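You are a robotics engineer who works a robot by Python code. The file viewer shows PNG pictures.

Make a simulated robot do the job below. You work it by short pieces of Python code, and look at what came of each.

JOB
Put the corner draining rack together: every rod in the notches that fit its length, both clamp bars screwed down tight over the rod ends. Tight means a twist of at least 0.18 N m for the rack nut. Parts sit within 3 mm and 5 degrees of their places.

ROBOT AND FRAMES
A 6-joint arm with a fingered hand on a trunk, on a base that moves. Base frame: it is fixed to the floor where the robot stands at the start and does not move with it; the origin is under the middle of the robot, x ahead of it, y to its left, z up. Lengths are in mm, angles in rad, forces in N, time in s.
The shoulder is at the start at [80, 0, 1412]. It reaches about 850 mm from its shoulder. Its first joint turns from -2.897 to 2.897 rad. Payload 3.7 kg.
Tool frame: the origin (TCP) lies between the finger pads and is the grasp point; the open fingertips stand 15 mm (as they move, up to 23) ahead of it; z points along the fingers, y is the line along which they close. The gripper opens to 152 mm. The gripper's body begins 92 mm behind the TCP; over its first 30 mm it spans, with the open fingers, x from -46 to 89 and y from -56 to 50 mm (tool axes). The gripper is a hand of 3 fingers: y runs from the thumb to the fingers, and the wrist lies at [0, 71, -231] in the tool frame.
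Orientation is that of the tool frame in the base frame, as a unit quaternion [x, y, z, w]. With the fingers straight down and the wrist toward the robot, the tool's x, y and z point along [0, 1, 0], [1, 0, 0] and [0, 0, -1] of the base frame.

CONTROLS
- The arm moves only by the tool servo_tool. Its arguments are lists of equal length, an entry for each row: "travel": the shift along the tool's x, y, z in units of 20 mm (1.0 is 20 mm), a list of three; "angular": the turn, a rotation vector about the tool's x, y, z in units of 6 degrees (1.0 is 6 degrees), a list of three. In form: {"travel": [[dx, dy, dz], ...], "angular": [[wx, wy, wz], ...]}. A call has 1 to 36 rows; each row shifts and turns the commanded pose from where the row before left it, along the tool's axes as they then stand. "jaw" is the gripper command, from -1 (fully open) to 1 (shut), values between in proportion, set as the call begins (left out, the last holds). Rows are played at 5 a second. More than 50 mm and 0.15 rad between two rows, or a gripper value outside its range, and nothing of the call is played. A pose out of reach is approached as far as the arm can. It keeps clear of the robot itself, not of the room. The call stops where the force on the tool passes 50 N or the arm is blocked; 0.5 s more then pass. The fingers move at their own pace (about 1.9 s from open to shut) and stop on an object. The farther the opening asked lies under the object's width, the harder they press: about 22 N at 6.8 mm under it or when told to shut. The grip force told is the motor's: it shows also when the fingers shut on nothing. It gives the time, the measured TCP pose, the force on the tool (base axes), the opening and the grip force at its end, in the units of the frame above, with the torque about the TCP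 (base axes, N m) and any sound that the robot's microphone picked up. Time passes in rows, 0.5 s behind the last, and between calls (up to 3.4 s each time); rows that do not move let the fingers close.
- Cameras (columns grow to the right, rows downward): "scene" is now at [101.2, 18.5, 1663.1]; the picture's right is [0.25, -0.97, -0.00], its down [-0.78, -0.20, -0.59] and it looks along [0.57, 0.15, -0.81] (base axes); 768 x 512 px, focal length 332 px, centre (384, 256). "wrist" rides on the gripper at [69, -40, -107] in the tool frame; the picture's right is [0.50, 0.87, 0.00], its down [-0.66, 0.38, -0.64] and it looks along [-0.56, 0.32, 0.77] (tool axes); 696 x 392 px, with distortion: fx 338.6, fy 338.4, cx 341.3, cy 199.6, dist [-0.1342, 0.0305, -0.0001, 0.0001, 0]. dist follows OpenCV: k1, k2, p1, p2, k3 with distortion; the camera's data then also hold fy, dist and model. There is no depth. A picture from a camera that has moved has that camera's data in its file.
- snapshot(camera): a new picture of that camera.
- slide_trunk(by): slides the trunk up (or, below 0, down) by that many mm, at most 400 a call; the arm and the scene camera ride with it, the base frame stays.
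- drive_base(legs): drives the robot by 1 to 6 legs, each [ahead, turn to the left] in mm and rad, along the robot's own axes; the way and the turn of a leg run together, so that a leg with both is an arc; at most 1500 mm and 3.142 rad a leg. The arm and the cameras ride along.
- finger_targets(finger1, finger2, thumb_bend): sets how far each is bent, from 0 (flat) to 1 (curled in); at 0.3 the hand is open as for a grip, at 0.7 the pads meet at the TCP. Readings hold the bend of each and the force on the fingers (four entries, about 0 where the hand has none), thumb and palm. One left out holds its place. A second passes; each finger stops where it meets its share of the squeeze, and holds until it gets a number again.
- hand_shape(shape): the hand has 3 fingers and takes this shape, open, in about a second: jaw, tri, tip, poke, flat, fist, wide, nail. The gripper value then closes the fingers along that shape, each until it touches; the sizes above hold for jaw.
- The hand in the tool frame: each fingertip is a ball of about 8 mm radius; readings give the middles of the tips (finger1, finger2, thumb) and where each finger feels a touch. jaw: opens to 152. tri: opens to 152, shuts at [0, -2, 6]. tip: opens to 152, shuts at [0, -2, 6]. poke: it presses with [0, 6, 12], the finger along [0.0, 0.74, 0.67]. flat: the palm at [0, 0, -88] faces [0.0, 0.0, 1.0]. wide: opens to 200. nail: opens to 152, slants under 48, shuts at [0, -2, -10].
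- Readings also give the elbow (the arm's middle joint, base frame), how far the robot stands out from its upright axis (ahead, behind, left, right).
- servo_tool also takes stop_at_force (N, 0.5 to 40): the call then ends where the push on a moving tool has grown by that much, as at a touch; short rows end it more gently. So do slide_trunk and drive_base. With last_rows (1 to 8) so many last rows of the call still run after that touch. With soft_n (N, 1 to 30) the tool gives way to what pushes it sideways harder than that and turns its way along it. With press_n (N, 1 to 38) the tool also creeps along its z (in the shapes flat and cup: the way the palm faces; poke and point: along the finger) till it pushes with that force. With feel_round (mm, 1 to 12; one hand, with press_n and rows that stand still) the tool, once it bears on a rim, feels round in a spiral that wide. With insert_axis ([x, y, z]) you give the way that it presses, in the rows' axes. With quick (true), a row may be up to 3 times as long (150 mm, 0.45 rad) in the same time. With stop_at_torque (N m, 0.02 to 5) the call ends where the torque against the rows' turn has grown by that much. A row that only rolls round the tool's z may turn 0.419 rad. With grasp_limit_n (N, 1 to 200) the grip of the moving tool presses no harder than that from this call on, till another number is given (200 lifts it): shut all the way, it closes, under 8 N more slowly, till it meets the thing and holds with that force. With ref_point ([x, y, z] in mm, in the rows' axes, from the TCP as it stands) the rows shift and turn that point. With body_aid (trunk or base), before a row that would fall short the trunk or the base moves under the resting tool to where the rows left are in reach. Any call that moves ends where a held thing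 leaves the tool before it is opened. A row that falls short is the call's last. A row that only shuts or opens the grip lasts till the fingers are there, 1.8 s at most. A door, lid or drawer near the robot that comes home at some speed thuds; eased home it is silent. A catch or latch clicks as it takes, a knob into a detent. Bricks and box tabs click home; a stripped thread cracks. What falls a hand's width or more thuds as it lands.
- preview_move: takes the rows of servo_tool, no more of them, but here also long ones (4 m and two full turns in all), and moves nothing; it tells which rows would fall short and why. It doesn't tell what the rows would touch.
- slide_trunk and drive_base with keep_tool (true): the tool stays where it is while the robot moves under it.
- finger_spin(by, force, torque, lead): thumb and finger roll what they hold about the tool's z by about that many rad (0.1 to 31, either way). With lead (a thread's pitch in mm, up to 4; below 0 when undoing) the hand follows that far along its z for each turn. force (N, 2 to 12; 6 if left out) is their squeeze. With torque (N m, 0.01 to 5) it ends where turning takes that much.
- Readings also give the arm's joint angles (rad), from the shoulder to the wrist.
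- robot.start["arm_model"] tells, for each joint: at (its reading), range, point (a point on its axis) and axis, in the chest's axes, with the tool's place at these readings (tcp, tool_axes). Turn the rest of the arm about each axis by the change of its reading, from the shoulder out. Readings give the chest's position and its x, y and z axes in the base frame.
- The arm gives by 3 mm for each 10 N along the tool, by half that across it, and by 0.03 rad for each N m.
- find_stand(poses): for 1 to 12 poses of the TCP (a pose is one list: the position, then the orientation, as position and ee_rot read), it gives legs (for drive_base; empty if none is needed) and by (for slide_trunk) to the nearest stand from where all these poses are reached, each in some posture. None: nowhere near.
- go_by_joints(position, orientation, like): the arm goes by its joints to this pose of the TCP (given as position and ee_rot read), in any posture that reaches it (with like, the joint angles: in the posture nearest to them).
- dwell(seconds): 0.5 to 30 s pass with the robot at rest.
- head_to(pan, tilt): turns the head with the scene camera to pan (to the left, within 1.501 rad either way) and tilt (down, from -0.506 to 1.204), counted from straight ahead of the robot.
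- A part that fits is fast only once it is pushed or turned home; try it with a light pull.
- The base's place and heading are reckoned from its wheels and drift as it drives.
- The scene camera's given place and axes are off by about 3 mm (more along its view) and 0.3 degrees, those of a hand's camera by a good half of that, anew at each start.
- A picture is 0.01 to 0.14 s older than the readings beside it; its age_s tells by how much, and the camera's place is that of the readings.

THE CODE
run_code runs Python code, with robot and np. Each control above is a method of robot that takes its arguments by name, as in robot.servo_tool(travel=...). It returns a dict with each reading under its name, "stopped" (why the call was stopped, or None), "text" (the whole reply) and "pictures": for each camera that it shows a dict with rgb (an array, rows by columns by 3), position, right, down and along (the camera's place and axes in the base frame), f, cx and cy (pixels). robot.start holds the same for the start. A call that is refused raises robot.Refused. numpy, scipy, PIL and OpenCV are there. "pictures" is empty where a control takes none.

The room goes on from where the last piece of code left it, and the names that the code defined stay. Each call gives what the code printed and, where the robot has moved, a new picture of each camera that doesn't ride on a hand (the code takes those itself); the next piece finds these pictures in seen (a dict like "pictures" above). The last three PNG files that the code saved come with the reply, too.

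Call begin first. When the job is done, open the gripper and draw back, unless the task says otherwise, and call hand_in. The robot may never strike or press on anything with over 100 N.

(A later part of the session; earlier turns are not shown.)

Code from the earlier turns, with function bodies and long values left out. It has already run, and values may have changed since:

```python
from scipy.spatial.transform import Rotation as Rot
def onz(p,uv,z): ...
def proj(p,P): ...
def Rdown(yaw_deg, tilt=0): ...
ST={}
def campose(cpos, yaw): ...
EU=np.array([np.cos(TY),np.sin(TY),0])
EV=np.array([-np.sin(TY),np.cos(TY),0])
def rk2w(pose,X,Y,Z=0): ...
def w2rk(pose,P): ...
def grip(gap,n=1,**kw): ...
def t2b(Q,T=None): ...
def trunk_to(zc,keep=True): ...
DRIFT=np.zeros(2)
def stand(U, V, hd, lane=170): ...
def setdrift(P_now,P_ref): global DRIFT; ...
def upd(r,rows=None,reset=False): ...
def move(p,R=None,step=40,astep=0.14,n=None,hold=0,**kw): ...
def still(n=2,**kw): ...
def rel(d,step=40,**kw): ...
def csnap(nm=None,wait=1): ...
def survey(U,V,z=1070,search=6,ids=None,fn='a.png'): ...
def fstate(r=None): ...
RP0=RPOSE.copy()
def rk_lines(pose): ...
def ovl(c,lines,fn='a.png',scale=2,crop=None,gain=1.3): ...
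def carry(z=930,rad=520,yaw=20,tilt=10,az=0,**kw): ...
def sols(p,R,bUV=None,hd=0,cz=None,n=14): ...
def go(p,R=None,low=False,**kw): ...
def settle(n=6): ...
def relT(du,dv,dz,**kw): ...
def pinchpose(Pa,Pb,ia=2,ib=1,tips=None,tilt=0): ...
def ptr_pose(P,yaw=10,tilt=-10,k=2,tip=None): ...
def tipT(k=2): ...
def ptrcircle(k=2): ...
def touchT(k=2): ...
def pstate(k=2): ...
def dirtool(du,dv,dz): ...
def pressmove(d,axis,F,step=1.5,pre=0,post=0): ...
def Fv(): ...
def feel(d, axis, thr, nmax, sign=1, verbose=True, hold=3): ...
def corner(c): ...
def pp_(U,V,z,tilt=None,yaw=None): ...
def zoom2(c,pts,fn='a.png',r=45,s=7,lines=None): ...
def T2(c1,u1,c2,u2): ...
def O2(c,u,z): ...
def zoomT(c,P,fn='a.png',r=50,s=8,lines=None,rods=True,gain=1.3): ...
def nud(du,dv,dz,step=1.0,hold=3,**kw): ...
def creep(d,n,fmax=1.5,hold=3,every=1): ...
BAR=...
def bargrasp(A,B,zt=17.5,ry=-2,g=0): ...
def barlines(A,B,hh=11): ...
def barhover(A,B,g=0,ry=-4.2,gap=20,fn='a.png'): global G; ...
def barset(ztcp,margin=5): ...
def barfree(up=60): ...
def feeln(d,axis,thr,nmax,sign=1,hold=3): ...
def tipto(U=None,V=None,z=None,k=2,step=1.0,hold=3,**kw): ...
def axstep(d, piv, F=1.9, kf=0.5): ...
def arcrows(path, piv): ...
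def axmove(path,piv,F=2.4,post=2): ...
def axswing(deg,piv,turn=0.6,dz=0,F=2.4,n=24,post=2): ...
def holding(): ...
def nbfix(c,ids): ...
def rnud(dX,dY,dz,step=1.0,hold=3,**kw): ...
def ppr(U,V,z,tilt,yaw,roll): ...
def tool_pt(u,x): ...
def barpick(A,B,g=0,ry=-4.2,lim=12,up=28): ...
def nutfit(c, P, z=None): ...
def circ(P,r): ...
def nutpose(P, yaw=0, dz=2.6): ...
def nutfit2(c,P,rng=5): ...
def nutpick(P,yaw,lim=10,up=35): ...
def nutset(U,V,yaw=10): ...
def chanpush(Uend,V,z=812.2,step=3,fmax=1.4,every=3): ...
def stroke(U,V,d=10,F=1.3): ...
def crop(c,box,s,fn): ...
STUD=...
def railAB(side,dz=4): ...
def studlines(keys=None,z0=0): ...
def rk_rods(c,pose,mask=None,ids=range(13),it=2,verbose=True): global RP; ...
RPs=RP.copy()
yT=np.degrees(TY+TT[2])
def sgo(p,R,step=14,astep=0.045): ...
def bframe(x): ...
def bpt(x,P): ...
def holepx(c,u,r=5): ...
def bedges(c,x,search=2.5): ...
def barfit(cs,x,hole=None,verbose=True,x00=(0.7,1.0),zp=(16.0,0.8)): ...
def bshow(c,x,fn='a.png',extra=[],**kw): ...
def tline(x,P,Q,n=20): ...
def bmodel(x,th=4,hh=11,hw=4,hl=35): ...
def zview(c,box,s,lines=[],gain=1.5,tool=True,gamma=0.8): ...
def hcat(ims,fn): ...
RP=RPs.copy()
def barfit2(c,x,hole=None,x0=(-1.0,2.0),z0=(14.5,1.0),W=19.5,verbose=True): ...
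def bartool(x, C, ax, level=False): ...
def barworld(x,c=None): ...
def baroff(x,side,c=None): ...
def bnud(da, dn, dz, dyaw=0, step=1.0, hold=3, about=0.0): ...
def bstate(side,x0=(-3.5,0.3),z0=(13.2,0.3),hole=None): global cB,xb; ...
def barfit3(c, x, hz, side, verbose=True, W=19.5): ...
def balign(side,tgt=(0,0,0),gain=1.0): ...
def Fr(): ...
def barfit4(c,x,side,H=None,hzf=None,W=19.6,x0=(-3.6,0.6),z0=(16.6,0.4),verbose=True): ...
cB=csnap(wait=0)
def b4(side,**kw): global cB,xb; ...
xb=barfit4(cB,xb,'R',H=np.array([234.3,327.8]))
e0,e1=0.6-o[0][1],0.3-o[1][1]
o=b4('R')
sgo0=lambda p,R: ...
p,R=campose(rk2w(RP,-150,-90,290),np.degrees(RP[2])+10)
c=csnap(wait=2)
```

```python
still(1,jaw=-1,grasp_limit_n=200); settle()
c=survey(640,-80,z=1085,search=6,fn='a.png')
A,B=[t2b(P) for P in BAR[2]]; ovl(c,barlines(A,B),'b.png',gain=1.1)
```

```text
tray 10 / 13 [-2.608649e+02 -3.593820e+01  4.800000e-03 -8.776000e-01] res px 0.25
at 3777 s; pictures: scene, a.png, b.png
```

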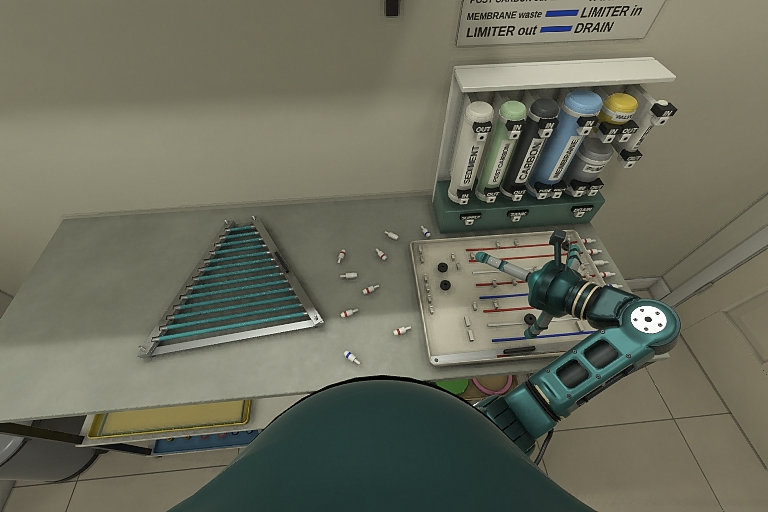

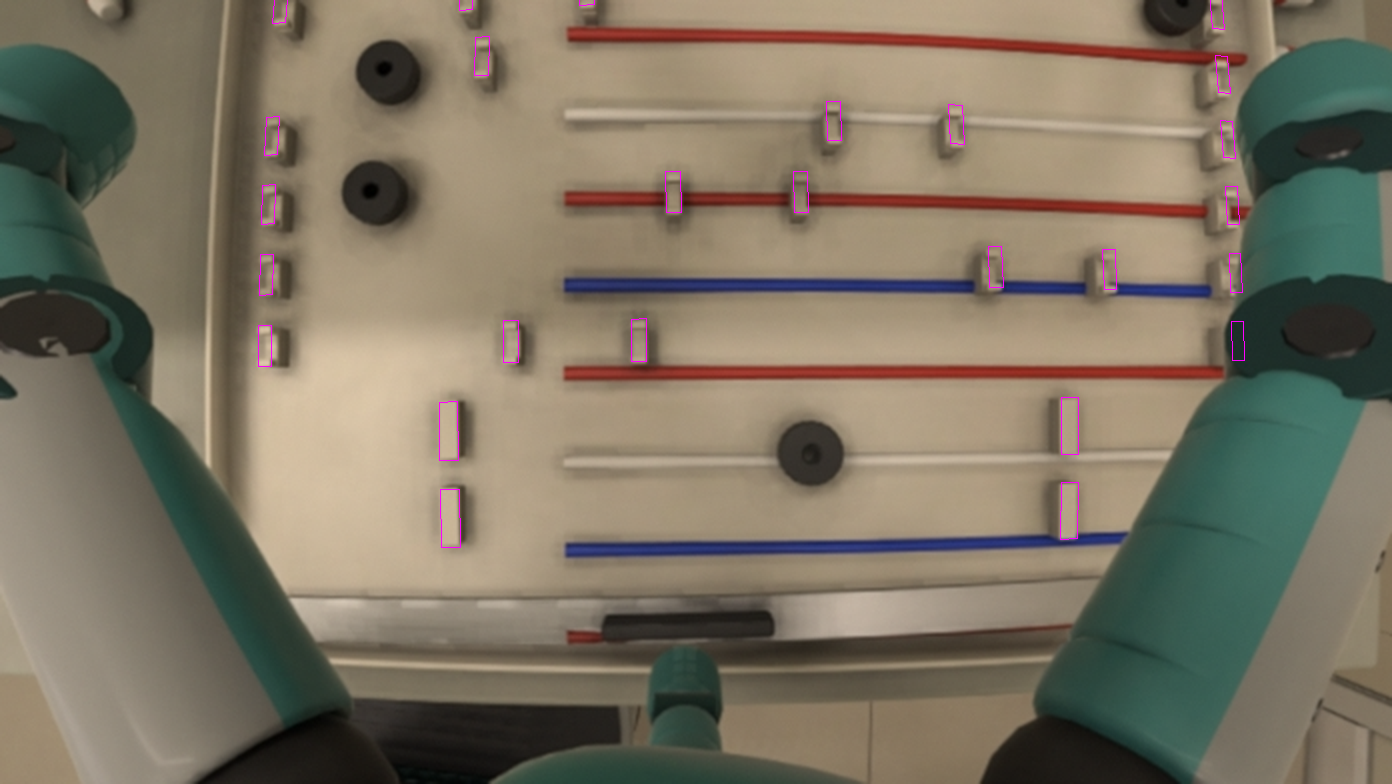

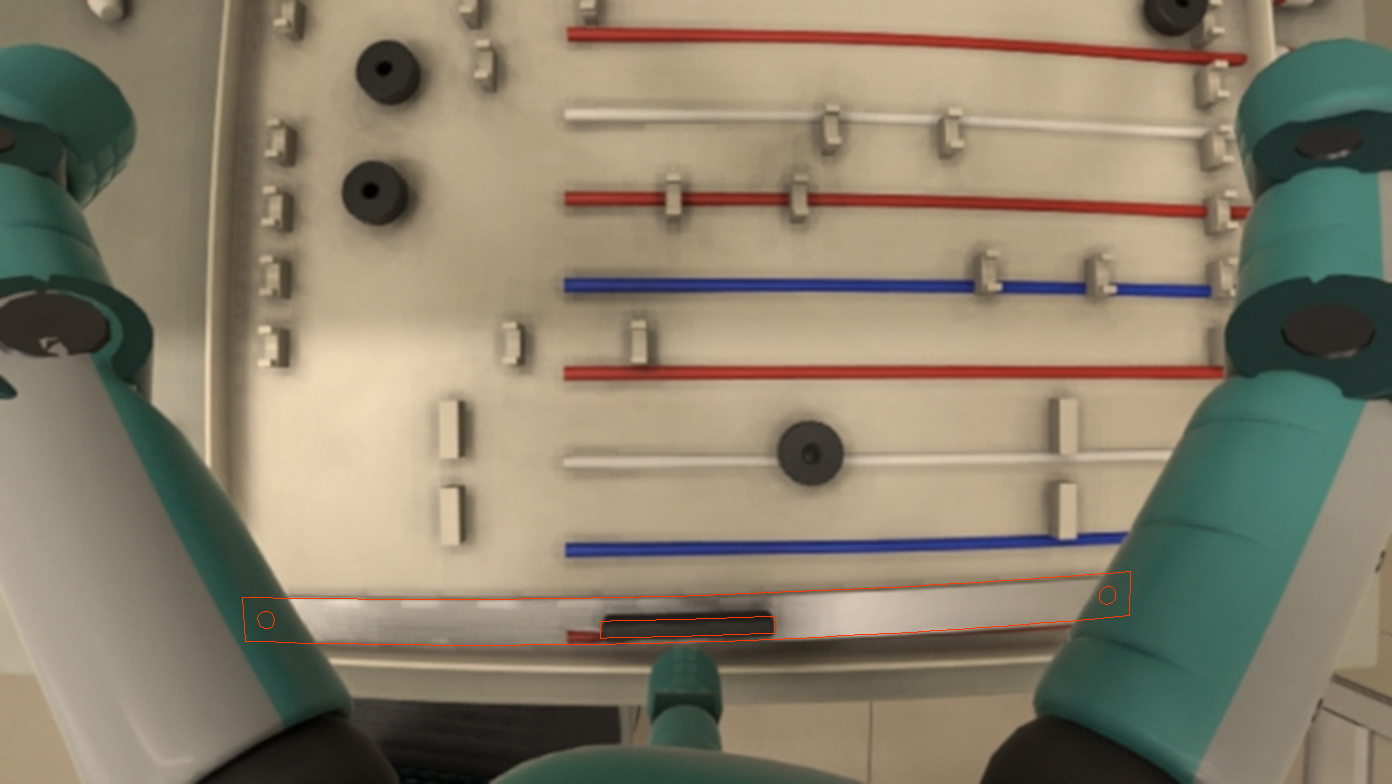

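```python
tp=settle(); print(tp)
for yw in (0,-20,-35):
    for cz in (1290,1350,1410):
        print(yw,cz,[max([s[1] for s in sols(*pp_(542,-79.5,z,-6,yw),cz=cz,n=6)] or [None]) for z in (820,880)])
A,B=t2b([562,106,807.7]),t2b([562,-265,807.7]); p,R=bargrasp(A,B,zt=16.4)
print([(cz,[max([s[1] for s in sols(p+[0,0,h],R,cz=cz,n=6)] or [None]) for h in (0,90)]) for cz in (1290,1350,1410)])
```

```text
[[  95.2   55.5   -8.9]
 [ -95.    54.5   -9.2]
 [  -0.3 -107.6  -10.4]]
0 1290 [0.16, None]
0 1350 [0.35, 0.16]
0 1410 [0.54, 0.35]
-20 1290 [0.32, 0.1]
-20 1350 [0.52, 0.32]
-20 1410 [0.73, 0.52]
-35 1290 [0.27, 0.18]
-35 1350 [0.34, 0.27]
-35 1410 [0.4, 0.34]
[(1290, [0.4, 0.15]), (1350, [0.58, 0.31]), (1410, [0.77, 0.49])]
at 3778 s; pictures: scene
```

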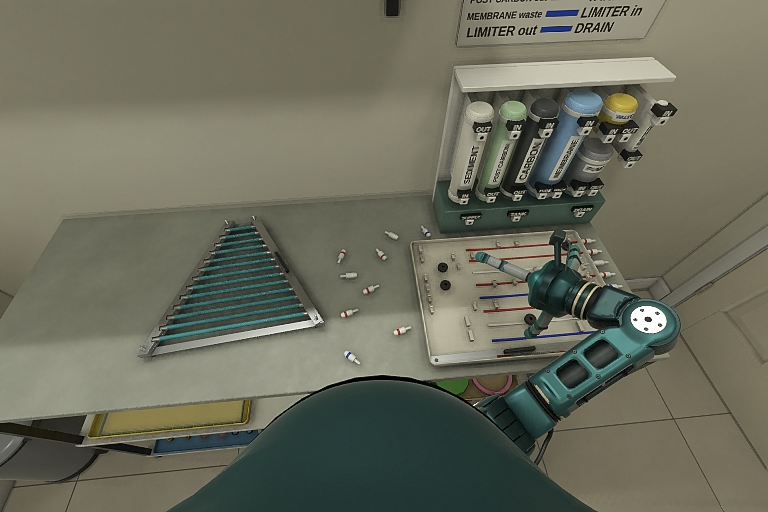

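```python
trunk_to(1360); TL=-6; YW=-10
p,R=pp_(543,-79.5,880); print((p+tp@R.T)[:,2]); go(p,R)
p,R=pp_(542.5,-79.5,838); go(p,R,step=10,low=True); still(3); tipto(542.3,-79.5,831); pstate()
c=csnap(wait=0); A,B=[t2b(P) for P in BAR[2]]; ovl(c,barlines(A,B),'a.png',gain=1.1)
feeln((0,0,-0.8),2,0.7,12)
```

```text
trunk None [-79.7, 241.0, 1354.8] [389.7, -34.3, 951.7]
[894.67924045 894.87306855 879.12243093]
tip [541.9 -80.  831.1] touch None F(U,V,z) [-0.1 -0.1 -0. ] ff 0.0 
tip [542.6 -80.3 829.3] touch [544.5 -80.8 823.6] F(U,V,z) [-0.1 -0.4  1.8] ff 1.6
at 3789 s; pictures: scene, a.png
```

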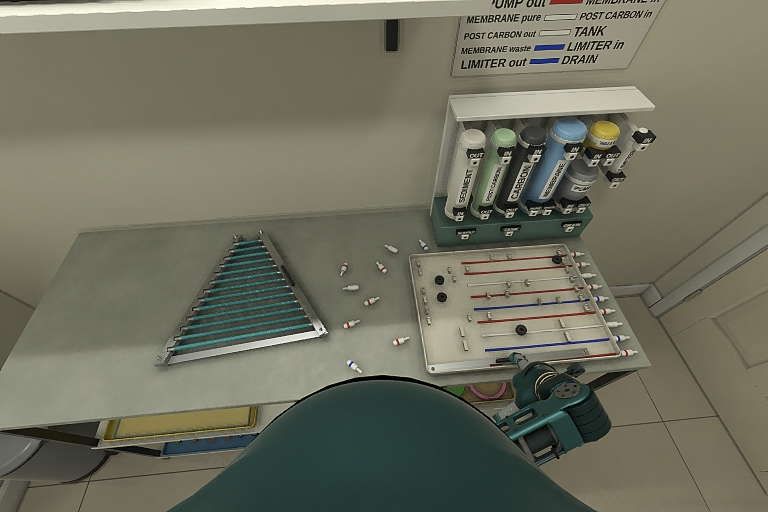

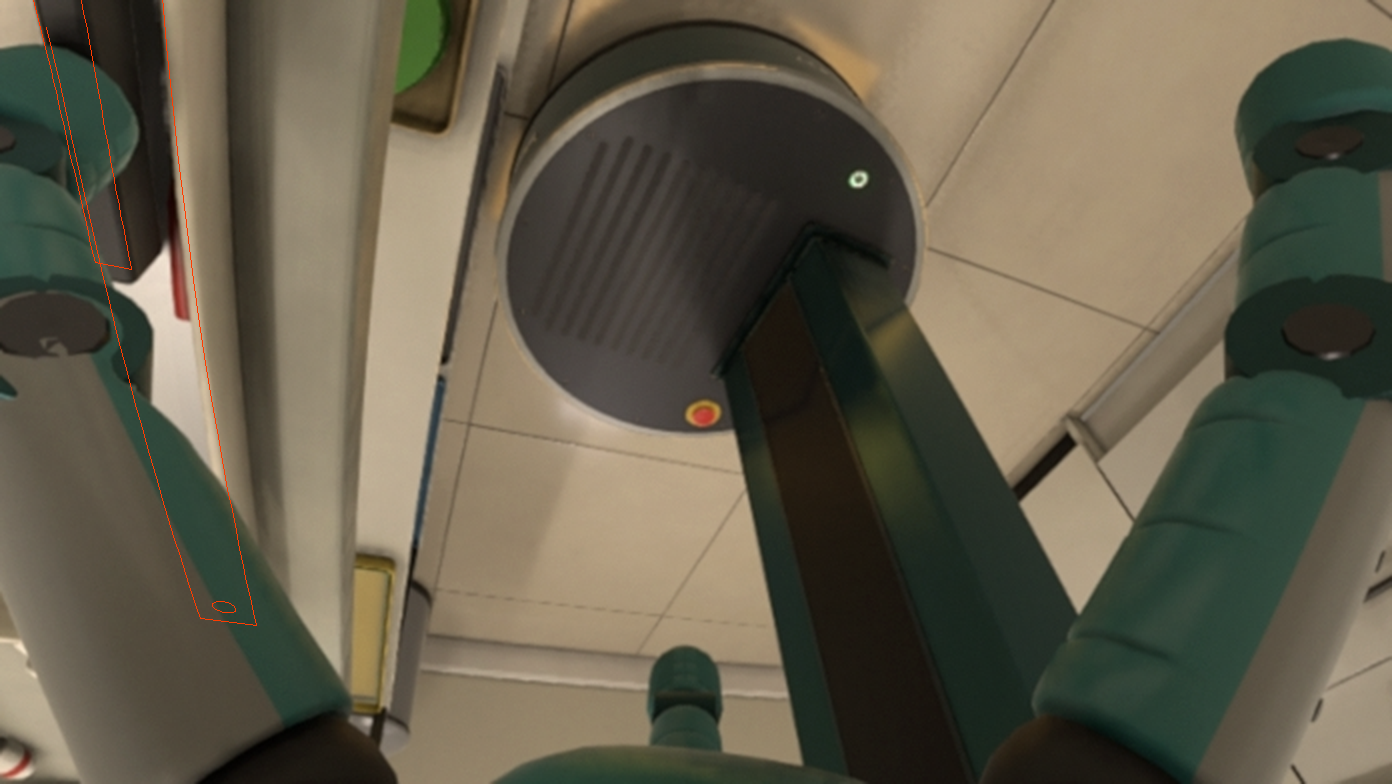

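```python
pressmove((8,0,0),(0,0,-1),2.5,step=1.0,pre=1,post=2); pstate()
c=csnap(wait=0); ovl(c,barlines(A,B,14),'a.png',gain=1.1)
```

```text
tip [549.8 -80.4 829.7] touch [550.8 -81.6 822.4] F(U,V,z) [-0.9 -0.2  2.3] ff 2.3
at 3792 s; pictures: scene, a.png
```

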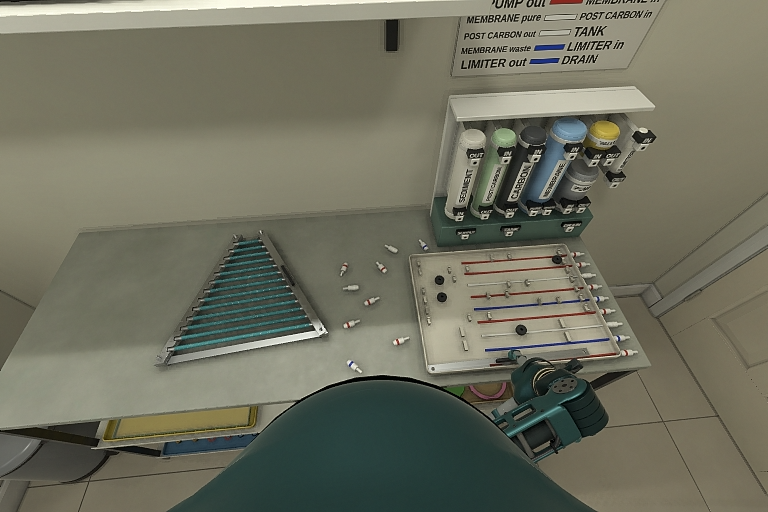

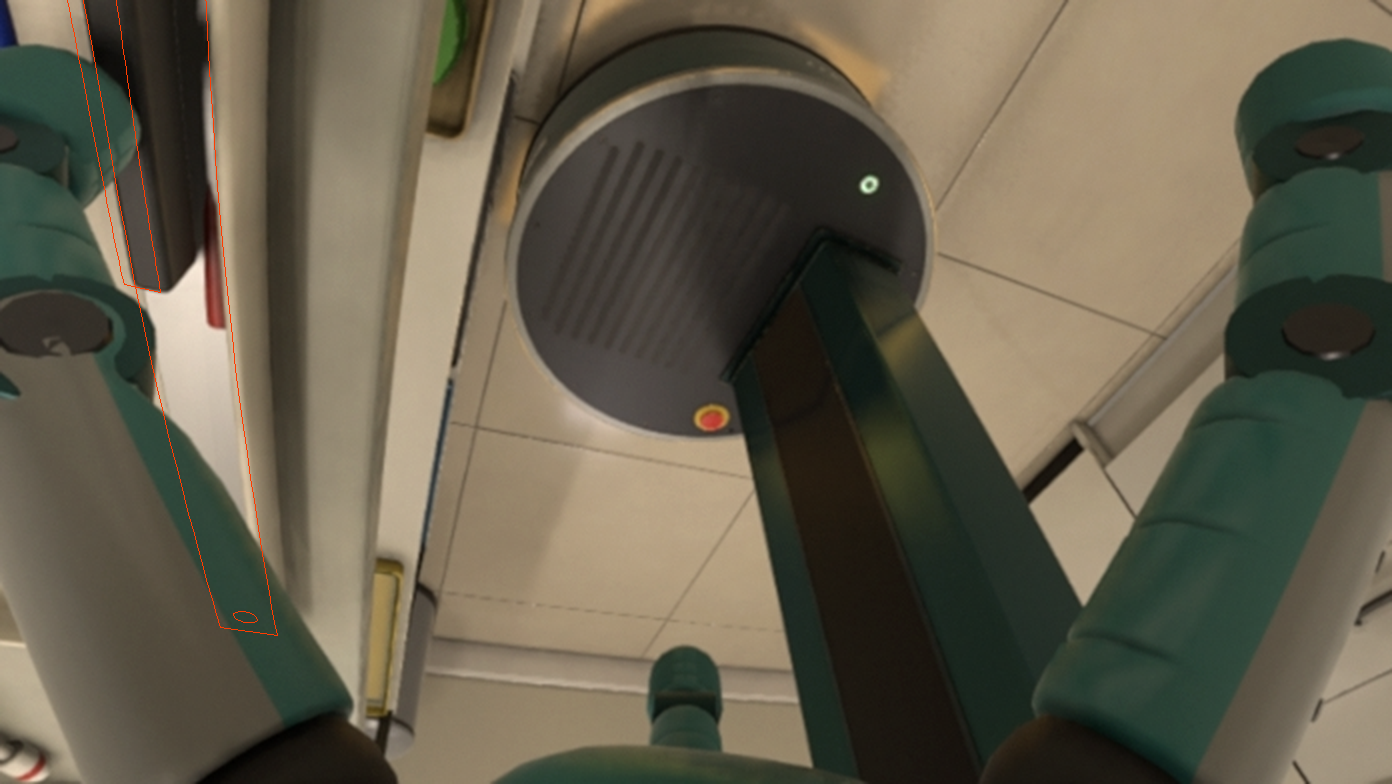

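```python
nud(0,0,3,hold=1); tipto(538.8,-79.5,832,step=2); tipto(538.8,-79.5,830.5); pstate()
feeln((0,0,-0.7),2,1.0,10)
for k in range(4):
    F=Fv(); nud(0.8,0,-0.5 if F[2]<2.0 else 0); pstate()
    if np.linalg.norm(Fv())>5: break
```

```text
tip [539.  -78.5 830.1] touch [543.5 -77.6 821.5] F(U,V,z) [-0.3 -0.2  0.4] ff 0.8 
tip [540.5 -78.4 828.4] touch [544.2 -78.7 821.4] F(U,V,z) [-0.4  0.1  2.2] ff 2.2 
tip [541.1 -78.2 830.5] touch [546.4 -78.8 822.7] F(U,V,z) [-0.5  0.2  2.7] ff 3.0 
tip [541.9 -78.1 831.1] touch [546.5 -77.9 822.3] F(U,V,z) [-1.7  0.2  3.5] ff 3.5 
tip [542.6 -78.3 831.2] touch [547.5 -78.3 823.4] F(U,V,z) [-1.6  0.2  2.6] ff 2.9 
tip [543.8 -79.2 829.7] touch [547.6 -78.6 822.7] F(U,V,z) [-1.2  0.1  2.8] ff 3.2
at 3803 s; pictures: scene
```

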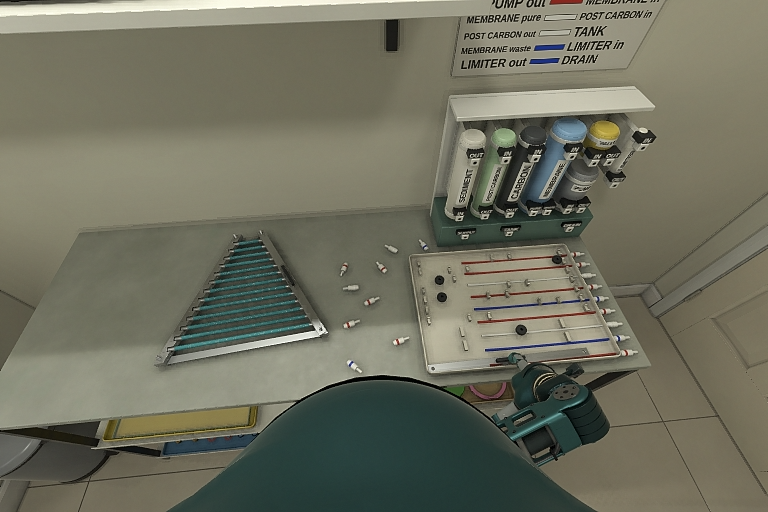

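```python
nud(0,0,4,hold=1); tipto(536.6,-79.5,833,step=2); tipto(536.6,-79.5,831); pstate()
feeln((0,0,-0.7),2,0.8,10)
for k in range(5):
    F=Fv(); nud(0.9,0,-0.7 if F[2]<1.2 else -0.2); pstate()
    if np.linalg.norm(Fv())>4: break
```

```text
tip [536.9 -79.6 830.7] touch None F(U,V,z) [0.3 0.2 0.2] ff 0.1 
tip [536.6 -79.5 829.9] touch [536.7 -78.1 822.1] F(U,V,z) [-0.3 -0.   1.2] ff 1.7 
tip [537.4 -79.5 829.4] touch [538.1 -76.5 824.4] F(U,V,z) [-0.5  0.1  1. ] ff 0.6 
tip [538.  -79.6 828.8] touch [538.2 -76.9 822. ] F(U,V,z) [-0.1  0.1  0.2] ff 1.3 
tip [540.5 -78.8 827.6] touch [545.5 -75.7 822.7] F(U,V,z) [-0.4  0.2  0.3] ff 0.7 
tip [540.  -78.5 826.3] touch [543.2 -75.9 822.9] F(U,V,z) [-0.4  0.1  0.2] ff 0.6 
tip [541.2 -78.7 825.7] touch [548.1 -75.1 822.2] F(U,V,z) [-0.8  0.   0.4] ff 0.9
at 3814 s; pictures: scene
```

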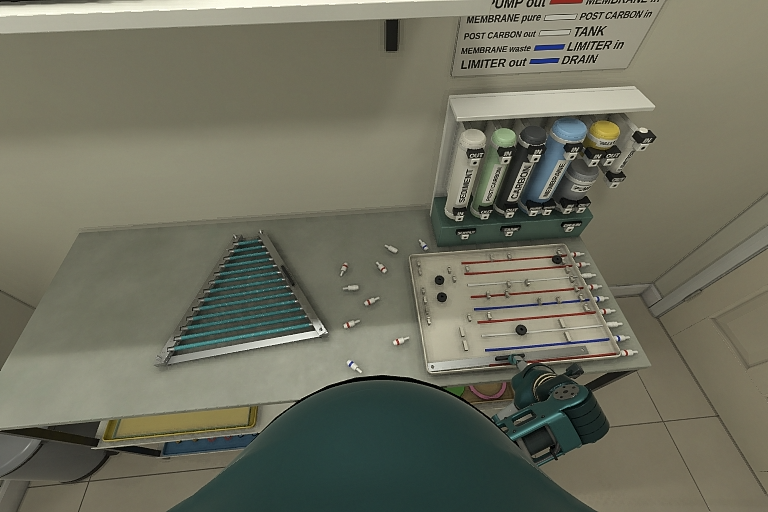

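```python
nud(3,-2,-3); pstate()
creep((2.3,0,-0.3),3,fmax=2.2)
nud(-2,0,0,hold=1); nud(0,0,25,step=4,hold=0); rel([0,0,50])
c=survey(600,-80,z=1100,search=6,fn=None)
A,B=t2b([559,106,807.7]),t2b([565,-265,807.7]); ovl(c,barlines(A,B,14),'a.png',gain=1.1)
```

```text
tip [544.1 -80.5 822.6] touch [552.5 -77.5 821.3] F(U,V,z) [-0.9  0.1  0.5] ff 1.0 
tip [546.2 -80.6 822.5] touch [555.8 -77.  823. ] F(U,V,z) [-1.  -0.2  0.2] ff 0.9 
tip [548.7 -80.4 821.8] touch [557.6 -76.9 822.4] F(U,V,z) [-0.7  0.1  0.6] ff 0.8 
tip [551.3 -80.8 821.8] touch [559.  -77.9 822.3] F(U,V,z) [-0.7 -0.1 -0.1] ff 0.9 
tray 12 / 15 [-2.595964e+02 -3.512090e+01  3.900000e-03 -1.357900e+00] res px 0.25
at 3826 s; pictures: scene, a.png
```

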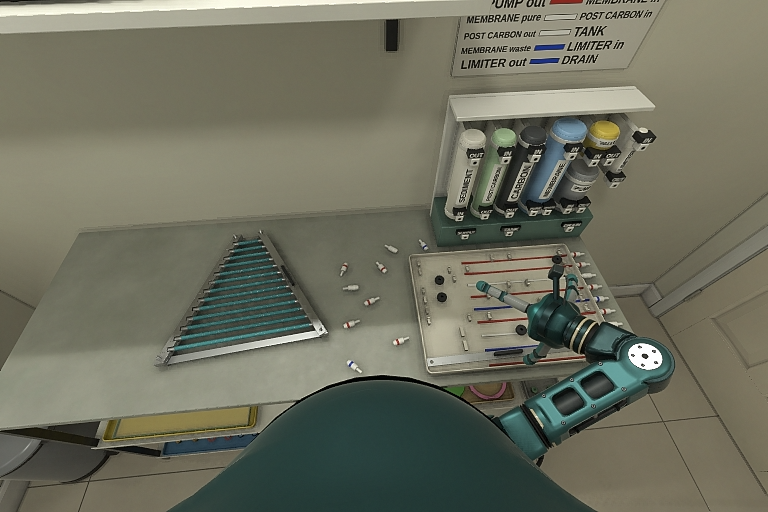

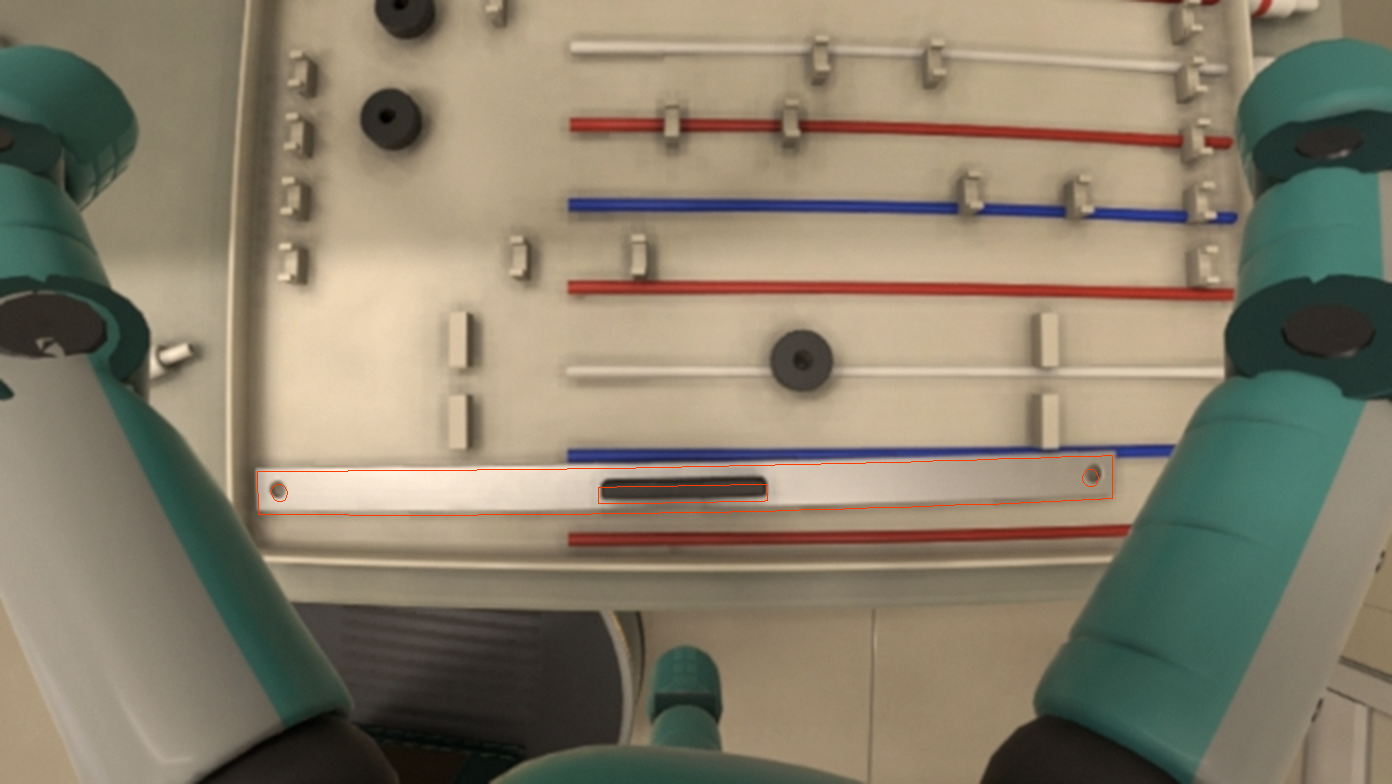

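```python
BAR[2]=[np.array([560,106.4,807.7]),np.array([566,-265.6,807.7])]
A,B=railAB('L'); p,R=bargrasp(A,B,zt=16.4,ry=-5.5)
print([(cz,[(lambda s: (s[0][0][3],s[0][1]) if s else None)(sols(p+[0,0,h],R,cz=cz,n=8)) for h in (0,45)]) for cz in (1130,1190,1250)])
A,B=[t2b(P) for P in BAR[2]]
c=barhover(A,B,ry=-5.2,fn=None); ovl(c,barlines(A,B,14),'a.png',gain=1.15)
```

```text
[(1130, [(0.24, 0.2), (0.38, 0.35)]), (1190, [None, None]), (1250, [None, None])]
Traceback (most recent call last):
  File "code349", line 5, in <module>
    c=barhover(A,B,ry=-5.2,fn=None); ovl(c,barlines(A,B,14),'a.png',gain=1.15)
  File "code227", line 12, in barhover
    go(pg+[0,0,22],Rg,step=15); c=csnap(wait=2); ovl(c,barlines(A,B),fn,gain=1.15); return c
                                                 ~~~^^^^^^^^^^^^^^^^^^^^^^^^^^^^^^
  File "code55", line 3, in ovl
    cc=dict(c); cc['rgb']=np.clip(c['rgb']*gain,0,255).astype(np.uint8); overlay(cc,fn,scale,rods=False,extra=lines,crop=crop)
                                                                         ~~~~~~~^^^^^^^^^^^^^^^^^^^^^^^^^^^^^^^^^^^^^^^^^^^^^^
  File "code29", line 19, in overlay
    I.save(fn)
    ~~~~~~^^^^
ValueError: unknown file extension:
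at 3836 s; pictures: scene
```

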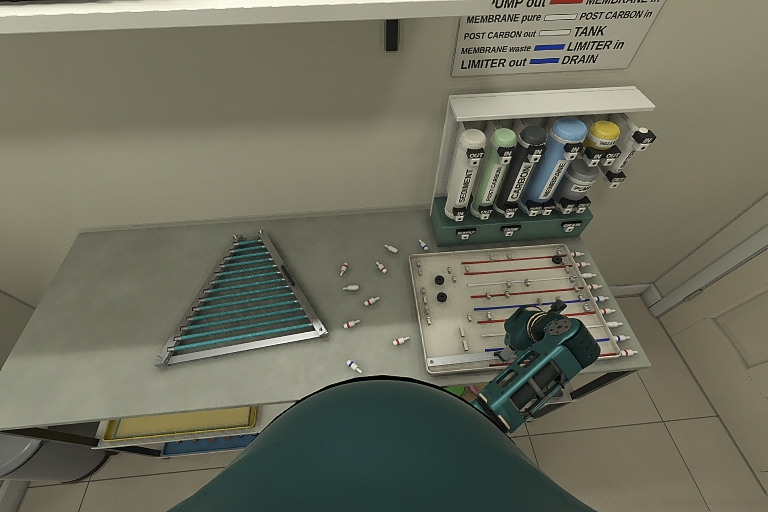

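```python
rel([0,0,70]); carry(); 
stand(214,400,-0.1)
d=DRIFT[0]*EU+DRIFT[1]*EV
RP=RPs.copy()
upd(robot.hand_shape(shape='wide'))
p,R=campose(rk2w(RP,-170,30,290),np.degrees(RP[2])); print(sols(p,R)); go(p,R); c=csnap(wait=2)
ovl(c,rk_lines(RP)+studlines(),'a.png',gain=1.1)
```

```text
stand [218. 395.] -0.141
[([-0.55, 0.23, 0.0, 1.89, 0.39, -0.99, 2.14], 0.68)]
at 3856 s; pictures: scene, a.png
```

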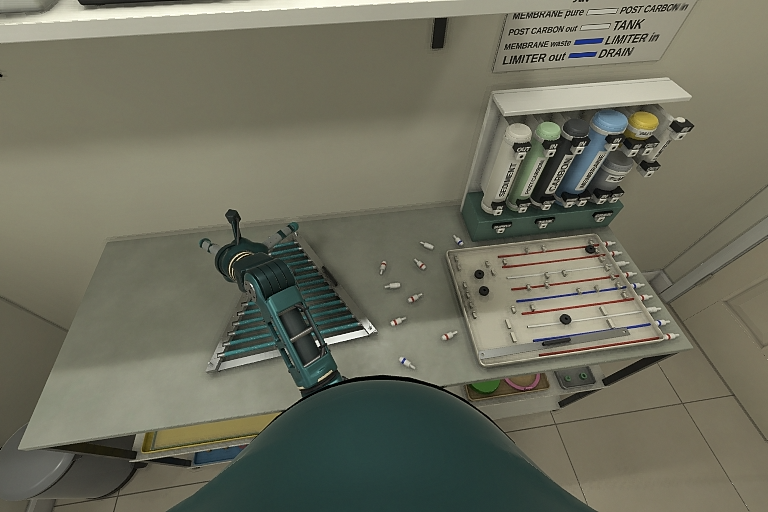

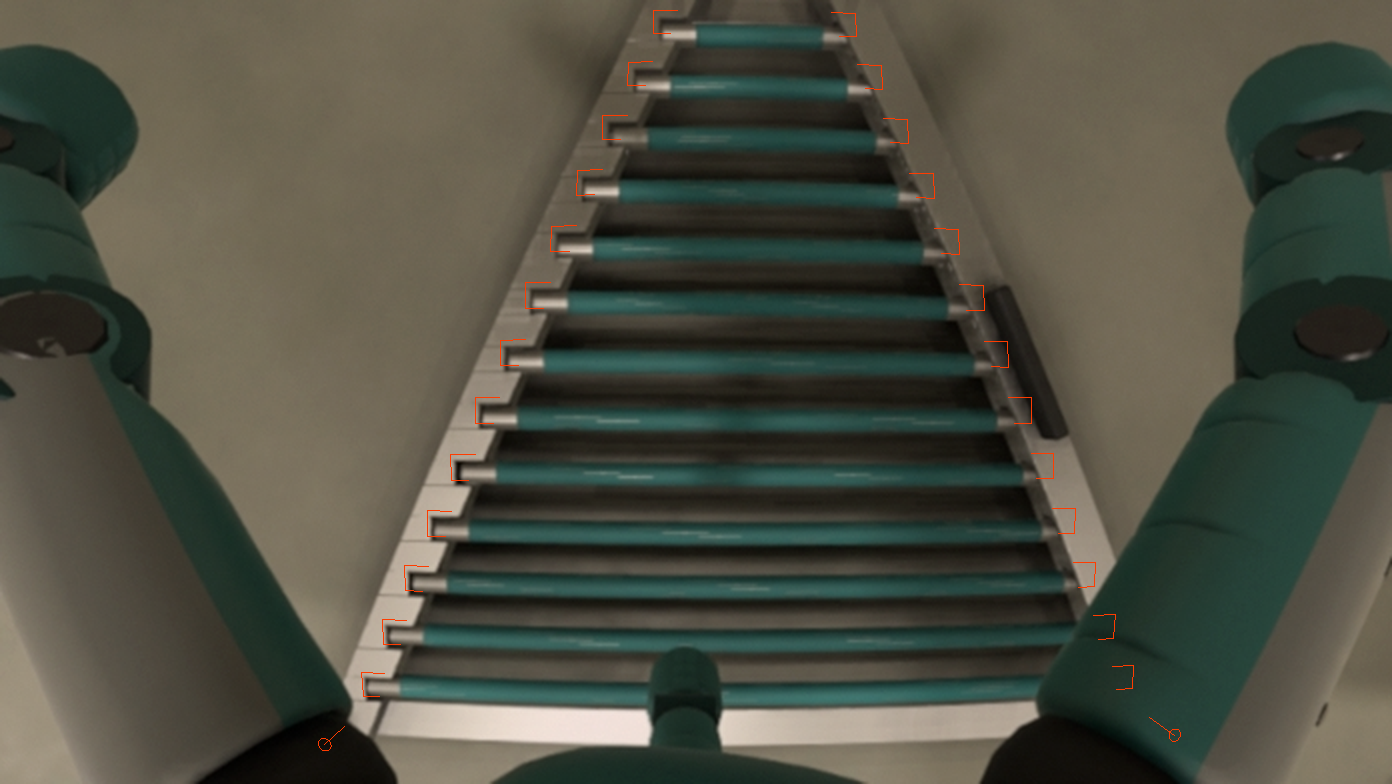

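```python
RP=rk_rods(c,RP); print(RP); cR=c
p,R=campose(rk2w(RP,-60,40,255),np.degrees(RP[2])-10); print(sols(p,R)); go(p,R); c1=csnap(wait=2); R1=RP.copy(); RP=rk_rods(c1,RP,ids=range(0,9)); print(RP); RP=R1
p,R=campose(rk2w(RP,-270,150,255),np.degrees(RP[2])-10); print(sols(p,R)); go(p,R); c2=csnap(wait=2)
def zstud(c,k,r=25,s=10,z0=0):
    u=proj(c,rk2w(RP,*STUD[k])); bx=(max(0,int(u[0])-r),max(0,int(u[1])-r),int(u[0])+r,int(u[1])+r); print(k,u.round(1),bx)
    return zview(c,bx,s,studlines([k],z0),tool=False,gain=1.3)
hcat([zstud(c1,'LF',22),zstud(c1,'RF',22,z0=4),zstud(c2,'LN',22)],'a.png')
```

```text
42 [-3.3895 -1.7959 -0.0048] res 0.42
50 [-0.1242  0.0115  0.0002] res 0.44
[6.11779737e+02 6.65298281e+02 2.23671233e-01 8.26870694e+02]
[([-0.57, 0.51, 0.0, 1.3, 0.23, -0.64, 2.25], 0.75)]
29 [ 0.2834 -0.2686 -0.002 ] res 0.33
29 [-0.0001  0.0005  0.    ] res 0.33
[6.12115363e+02 6.65099732e+02 2.21666187e-01 8.26870694e+02]
[([-1.09, 0.16, 0.0, 1.86, -0.45, -0.91, 2.93], 0.07), ([-1.09, 0.16, 0.0, 1.86, 2.7, 0.91, -0.21], 0.05)]
LF [324.9  86.9] (302, 64, 346, 108)
RF [428.6  70.8] (406, 48, 450, 92)
LN [301.3 276.1] (279, 254, 323, 298)
at 3860 s; pictures: scene, a.png
```

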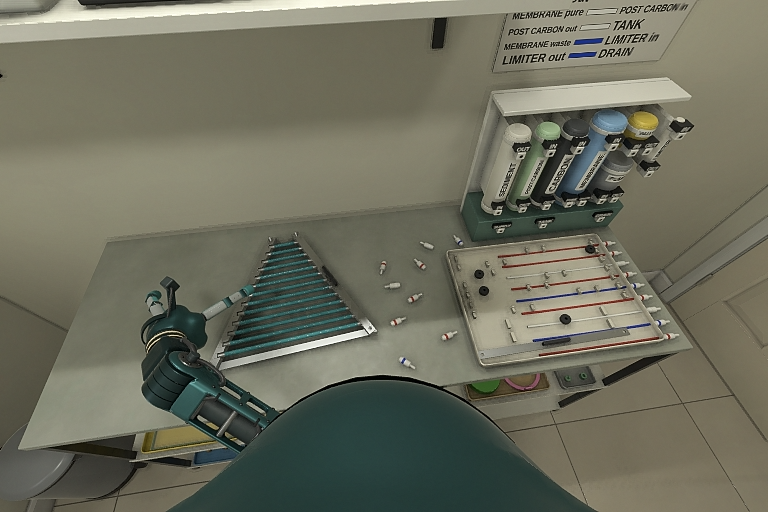

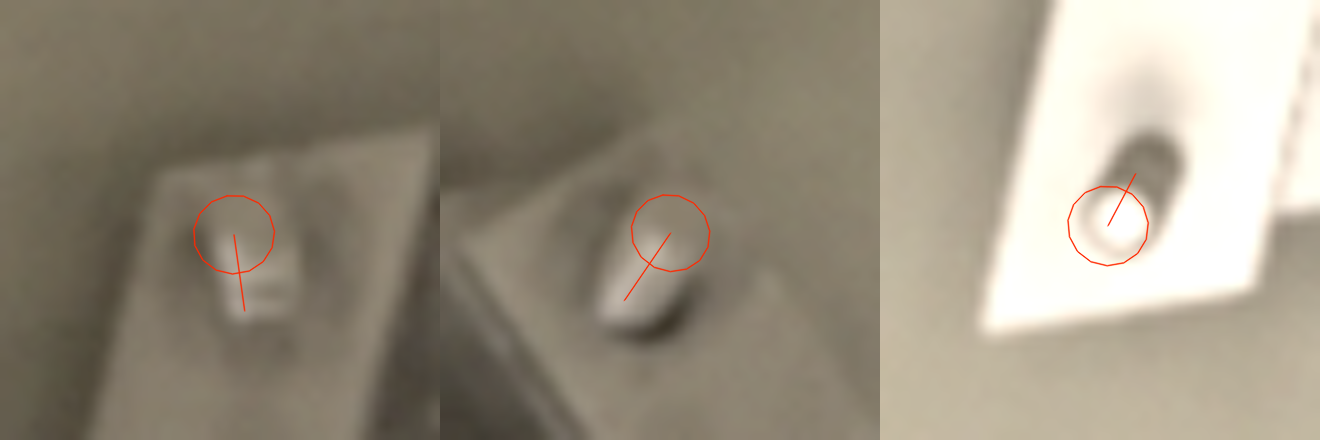

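```python
def zpx(bx,s,u): return np.array(bx[:2])+(np.array(u,float)+0.5)/s-0.5
obs=[('LF',c1,zpx((302,64),10,(262,290)),0),('RF',c1,zpx((406,48),10,(645-440,300)),4),('LN',c2,zpx((279,254),10,(1150-880,163)),0),('LN',c2,zpx((279,254),10,(1114-880,223)),18)]
Q=np.array([w2rk(RP,onz(c_,u,RP[3]+z))[:2] for k,c_,u,z in obs]); S=np.array([STUD[k][:2] for k,*_ in obs]); print((Q-S).round(2))
def rkcorr(S,Q):
    global RP
    M=np.concatenate([[[1,0,-s[1]],[0,1,s[0]]] for s in S]); x=np.linalg.lstsq(M,(Q-S).ravel(),rcond=None)[0]; print(x.round(4))
    P=rk2w(RP,x[0],x[1],0); RP=np.array([P[0],P[1],RP[2]+x[2],RP[3]])
rkcorr(S,Q); RPs=RP.copy(); setdrift(np.r_[RP[:2],0],np.r_[RP0[:2],0])
go(t2b([720,420,960]),Rdown(yT+40,15)); go(t2b([660,150,960]),Rdown(yT+10,15))
c=survey(620,-60,z=1090,search=12,fn=None)
A,B=[t2b(P) for P in BAR[2]]; ovl(c,barlines(A,B,14),'b.png',gain=1.1)
c=barhover(A,B,ry=-5.2,fn='a.png'); ovl(c,barlines(A,B,14),'a.png',gain=1.15)
```

```text
[[ 1.37 -1.61]
 [-0.23 -1.63]
 [ 0.57 -1.26]
 [ 0.09 -0.49]]
[ 0.2886 -1.5068 -0.0017]
tray 10 / 10 [-2.65843e+02 -3.79930e+01 -9.00000e-04 -1.39460e+00] res px 0.29
tray 8 / 8 [-2.657826e+02 -3.783190e+01 -9.000000e-04 -1.279800e+00] res px 0.23
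at 3876 s; pictures: scene, b.png, a.png
```

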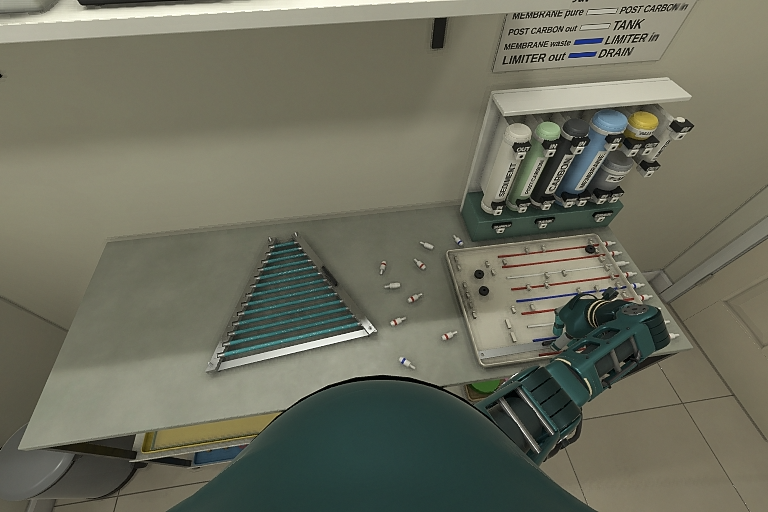

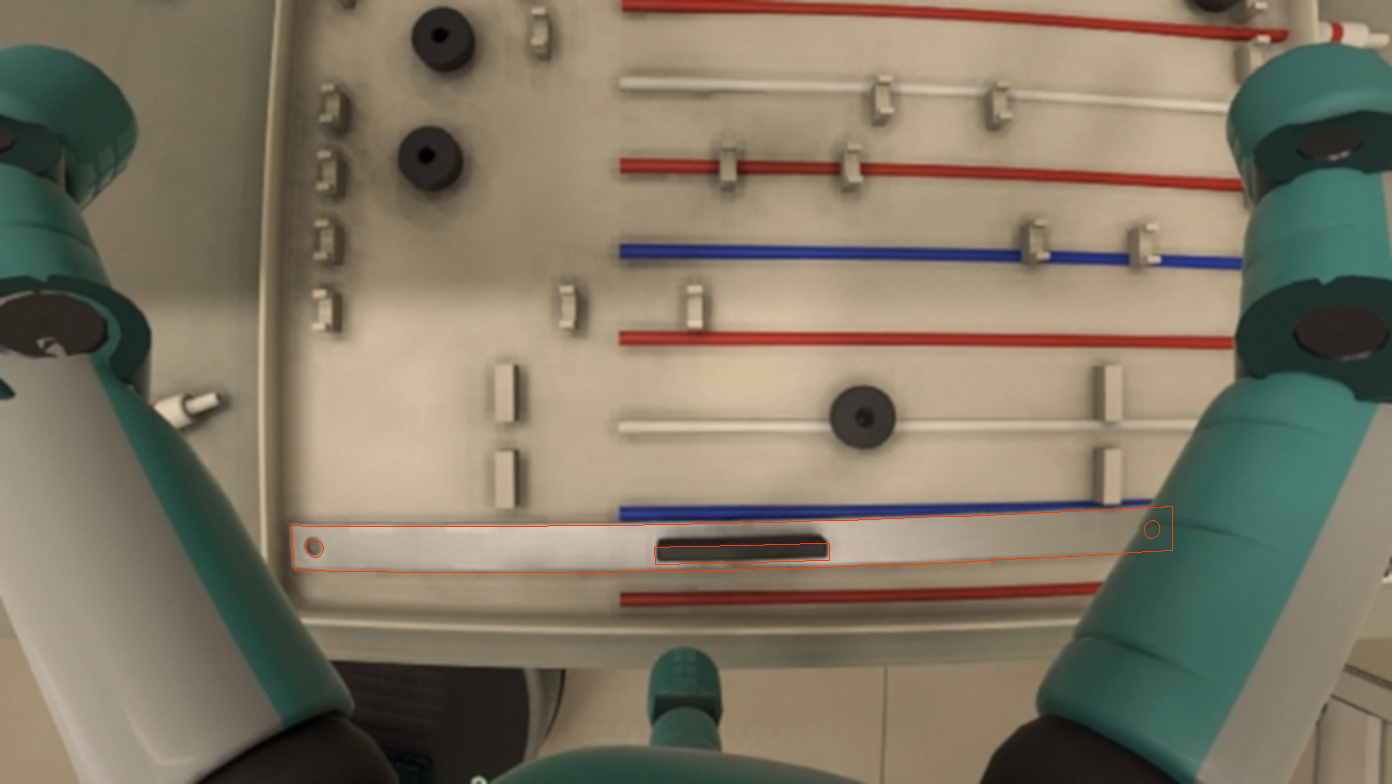

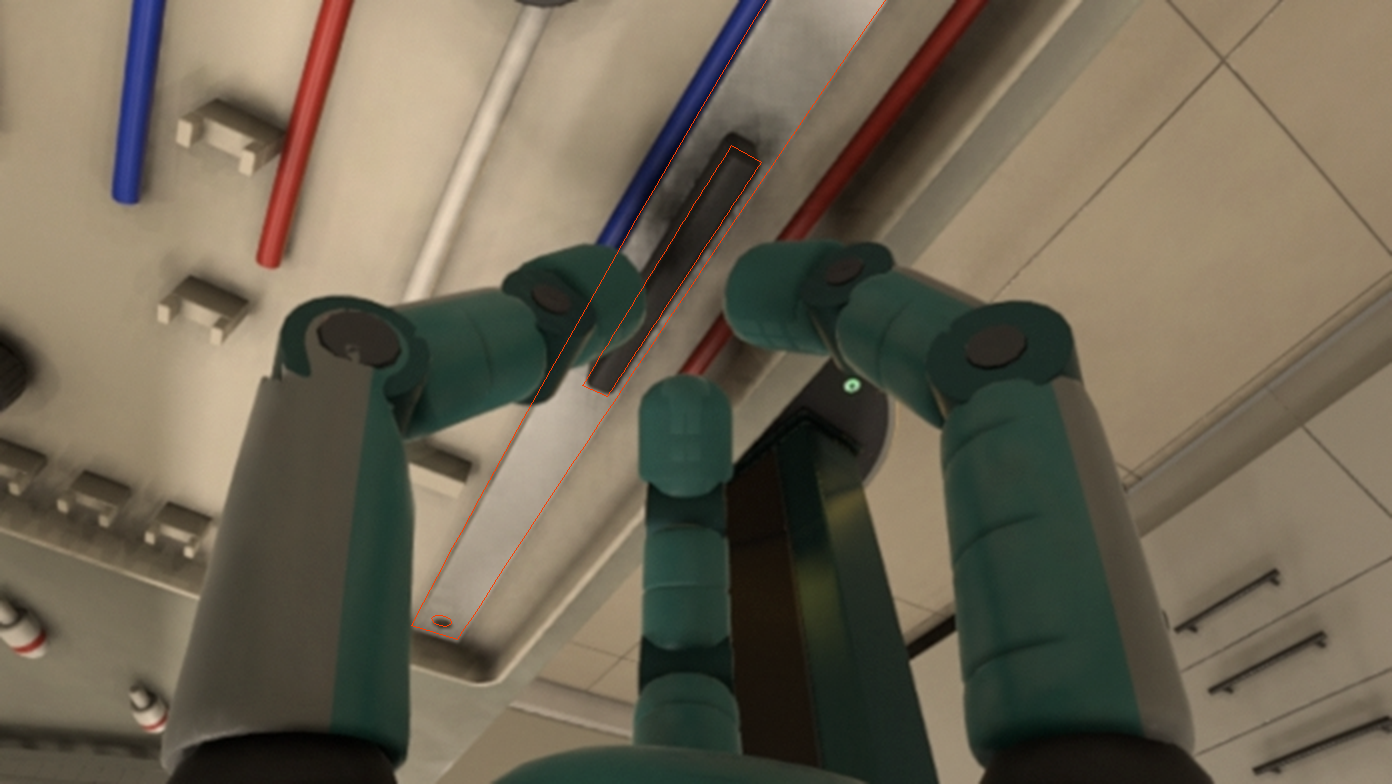

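```python
A,B=[t2b(P)+[0,0,0.8] for P in BAR[2]]
pg,Rg=bargrasp(A,B,zt=17.3,ry=-5.2)
move(pg+[0,0,9],Rg,step=4,hold=1); grip(19); still(3)
for k in range(12):
    dz=ST['p'][2]-pg[2]
    if dz<0.3: break
    e=(pg-ST['p'])[:2]*0.5; rel([e[0],e[1],-min(2,dz)],hold=3)
    if Fv()[2]>0.7: break
fstate(); print((Rg.T@(ST['p']-pg)).round(1),np.degrees(Rot.from_matrix(Rg.T@ST['R']).as_rotvec()).round(2))
c0=csnap(wait=0)
still(8,jaw=1,grasp_limit_n=14); still(3); fstate(); c1=csnap(wait=0)
hcat([zview(c0,(200,40,420,350),3),zview(c1,(200,40,420,350),3)],'a.png')
x_=np.r_[ST['R'].T@((A+B)/2-ST['p']),0,0,0]
xa=barfit2(c0,x_,x0=(0,3),z0=(17.3,0.3)); xb=barfit2(c1,x_,x0=(0,3),z0=(17.3,0.3))
```

```text
z 825.8 F [0.11, 0.07, 0.65] T [-0.01, -0.03, 0.0] gap 19.2 ff 0.0 [0.1, 0.1, 0.0, 0.0, 0.1, 0.1] [[14.8, 9.2, 5.7], [-14.3, 8.6, 6.3], [0.2, -18.0, 7.3]] None  []
[0.2 0.2 0. ] [-0.01  0.28 -0.03]
z 825.8 F [0.24, 0.53, -0.2] T [0.02, -0.04, 0.01] gap 9.2 ff 13.9 [0.1, 15.1, 0.0, 0.0, 13.7, 0.0] [[6.3, 4.2, 3.6], [-5.8, 2.8, 5.1], [-0.2, -15.7, 6.1]] [None, [-3.4, 0.1, 5.5], [0.4, -11.0, 6.3]]  []
bar o [-4.63 -4.98 17.25] r,p,y [-1.86  0.24 -0.24] holes [-191.    -4.2   18. ] [181.7  -5.8  16.5] n 69 res 0.19 W 19.0 px [213.5 335.1]
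bar o [-3.94 -5.26 17.25] r,p,y [ 0.36  0.67 -0.24] holes [-190.3   -4.5   19.4] [182.4  -6.   15.1] n 66 res 0.11 W 19.1 px [213.9 333. ]
at 3886 s; pictures: scene, a.png
```

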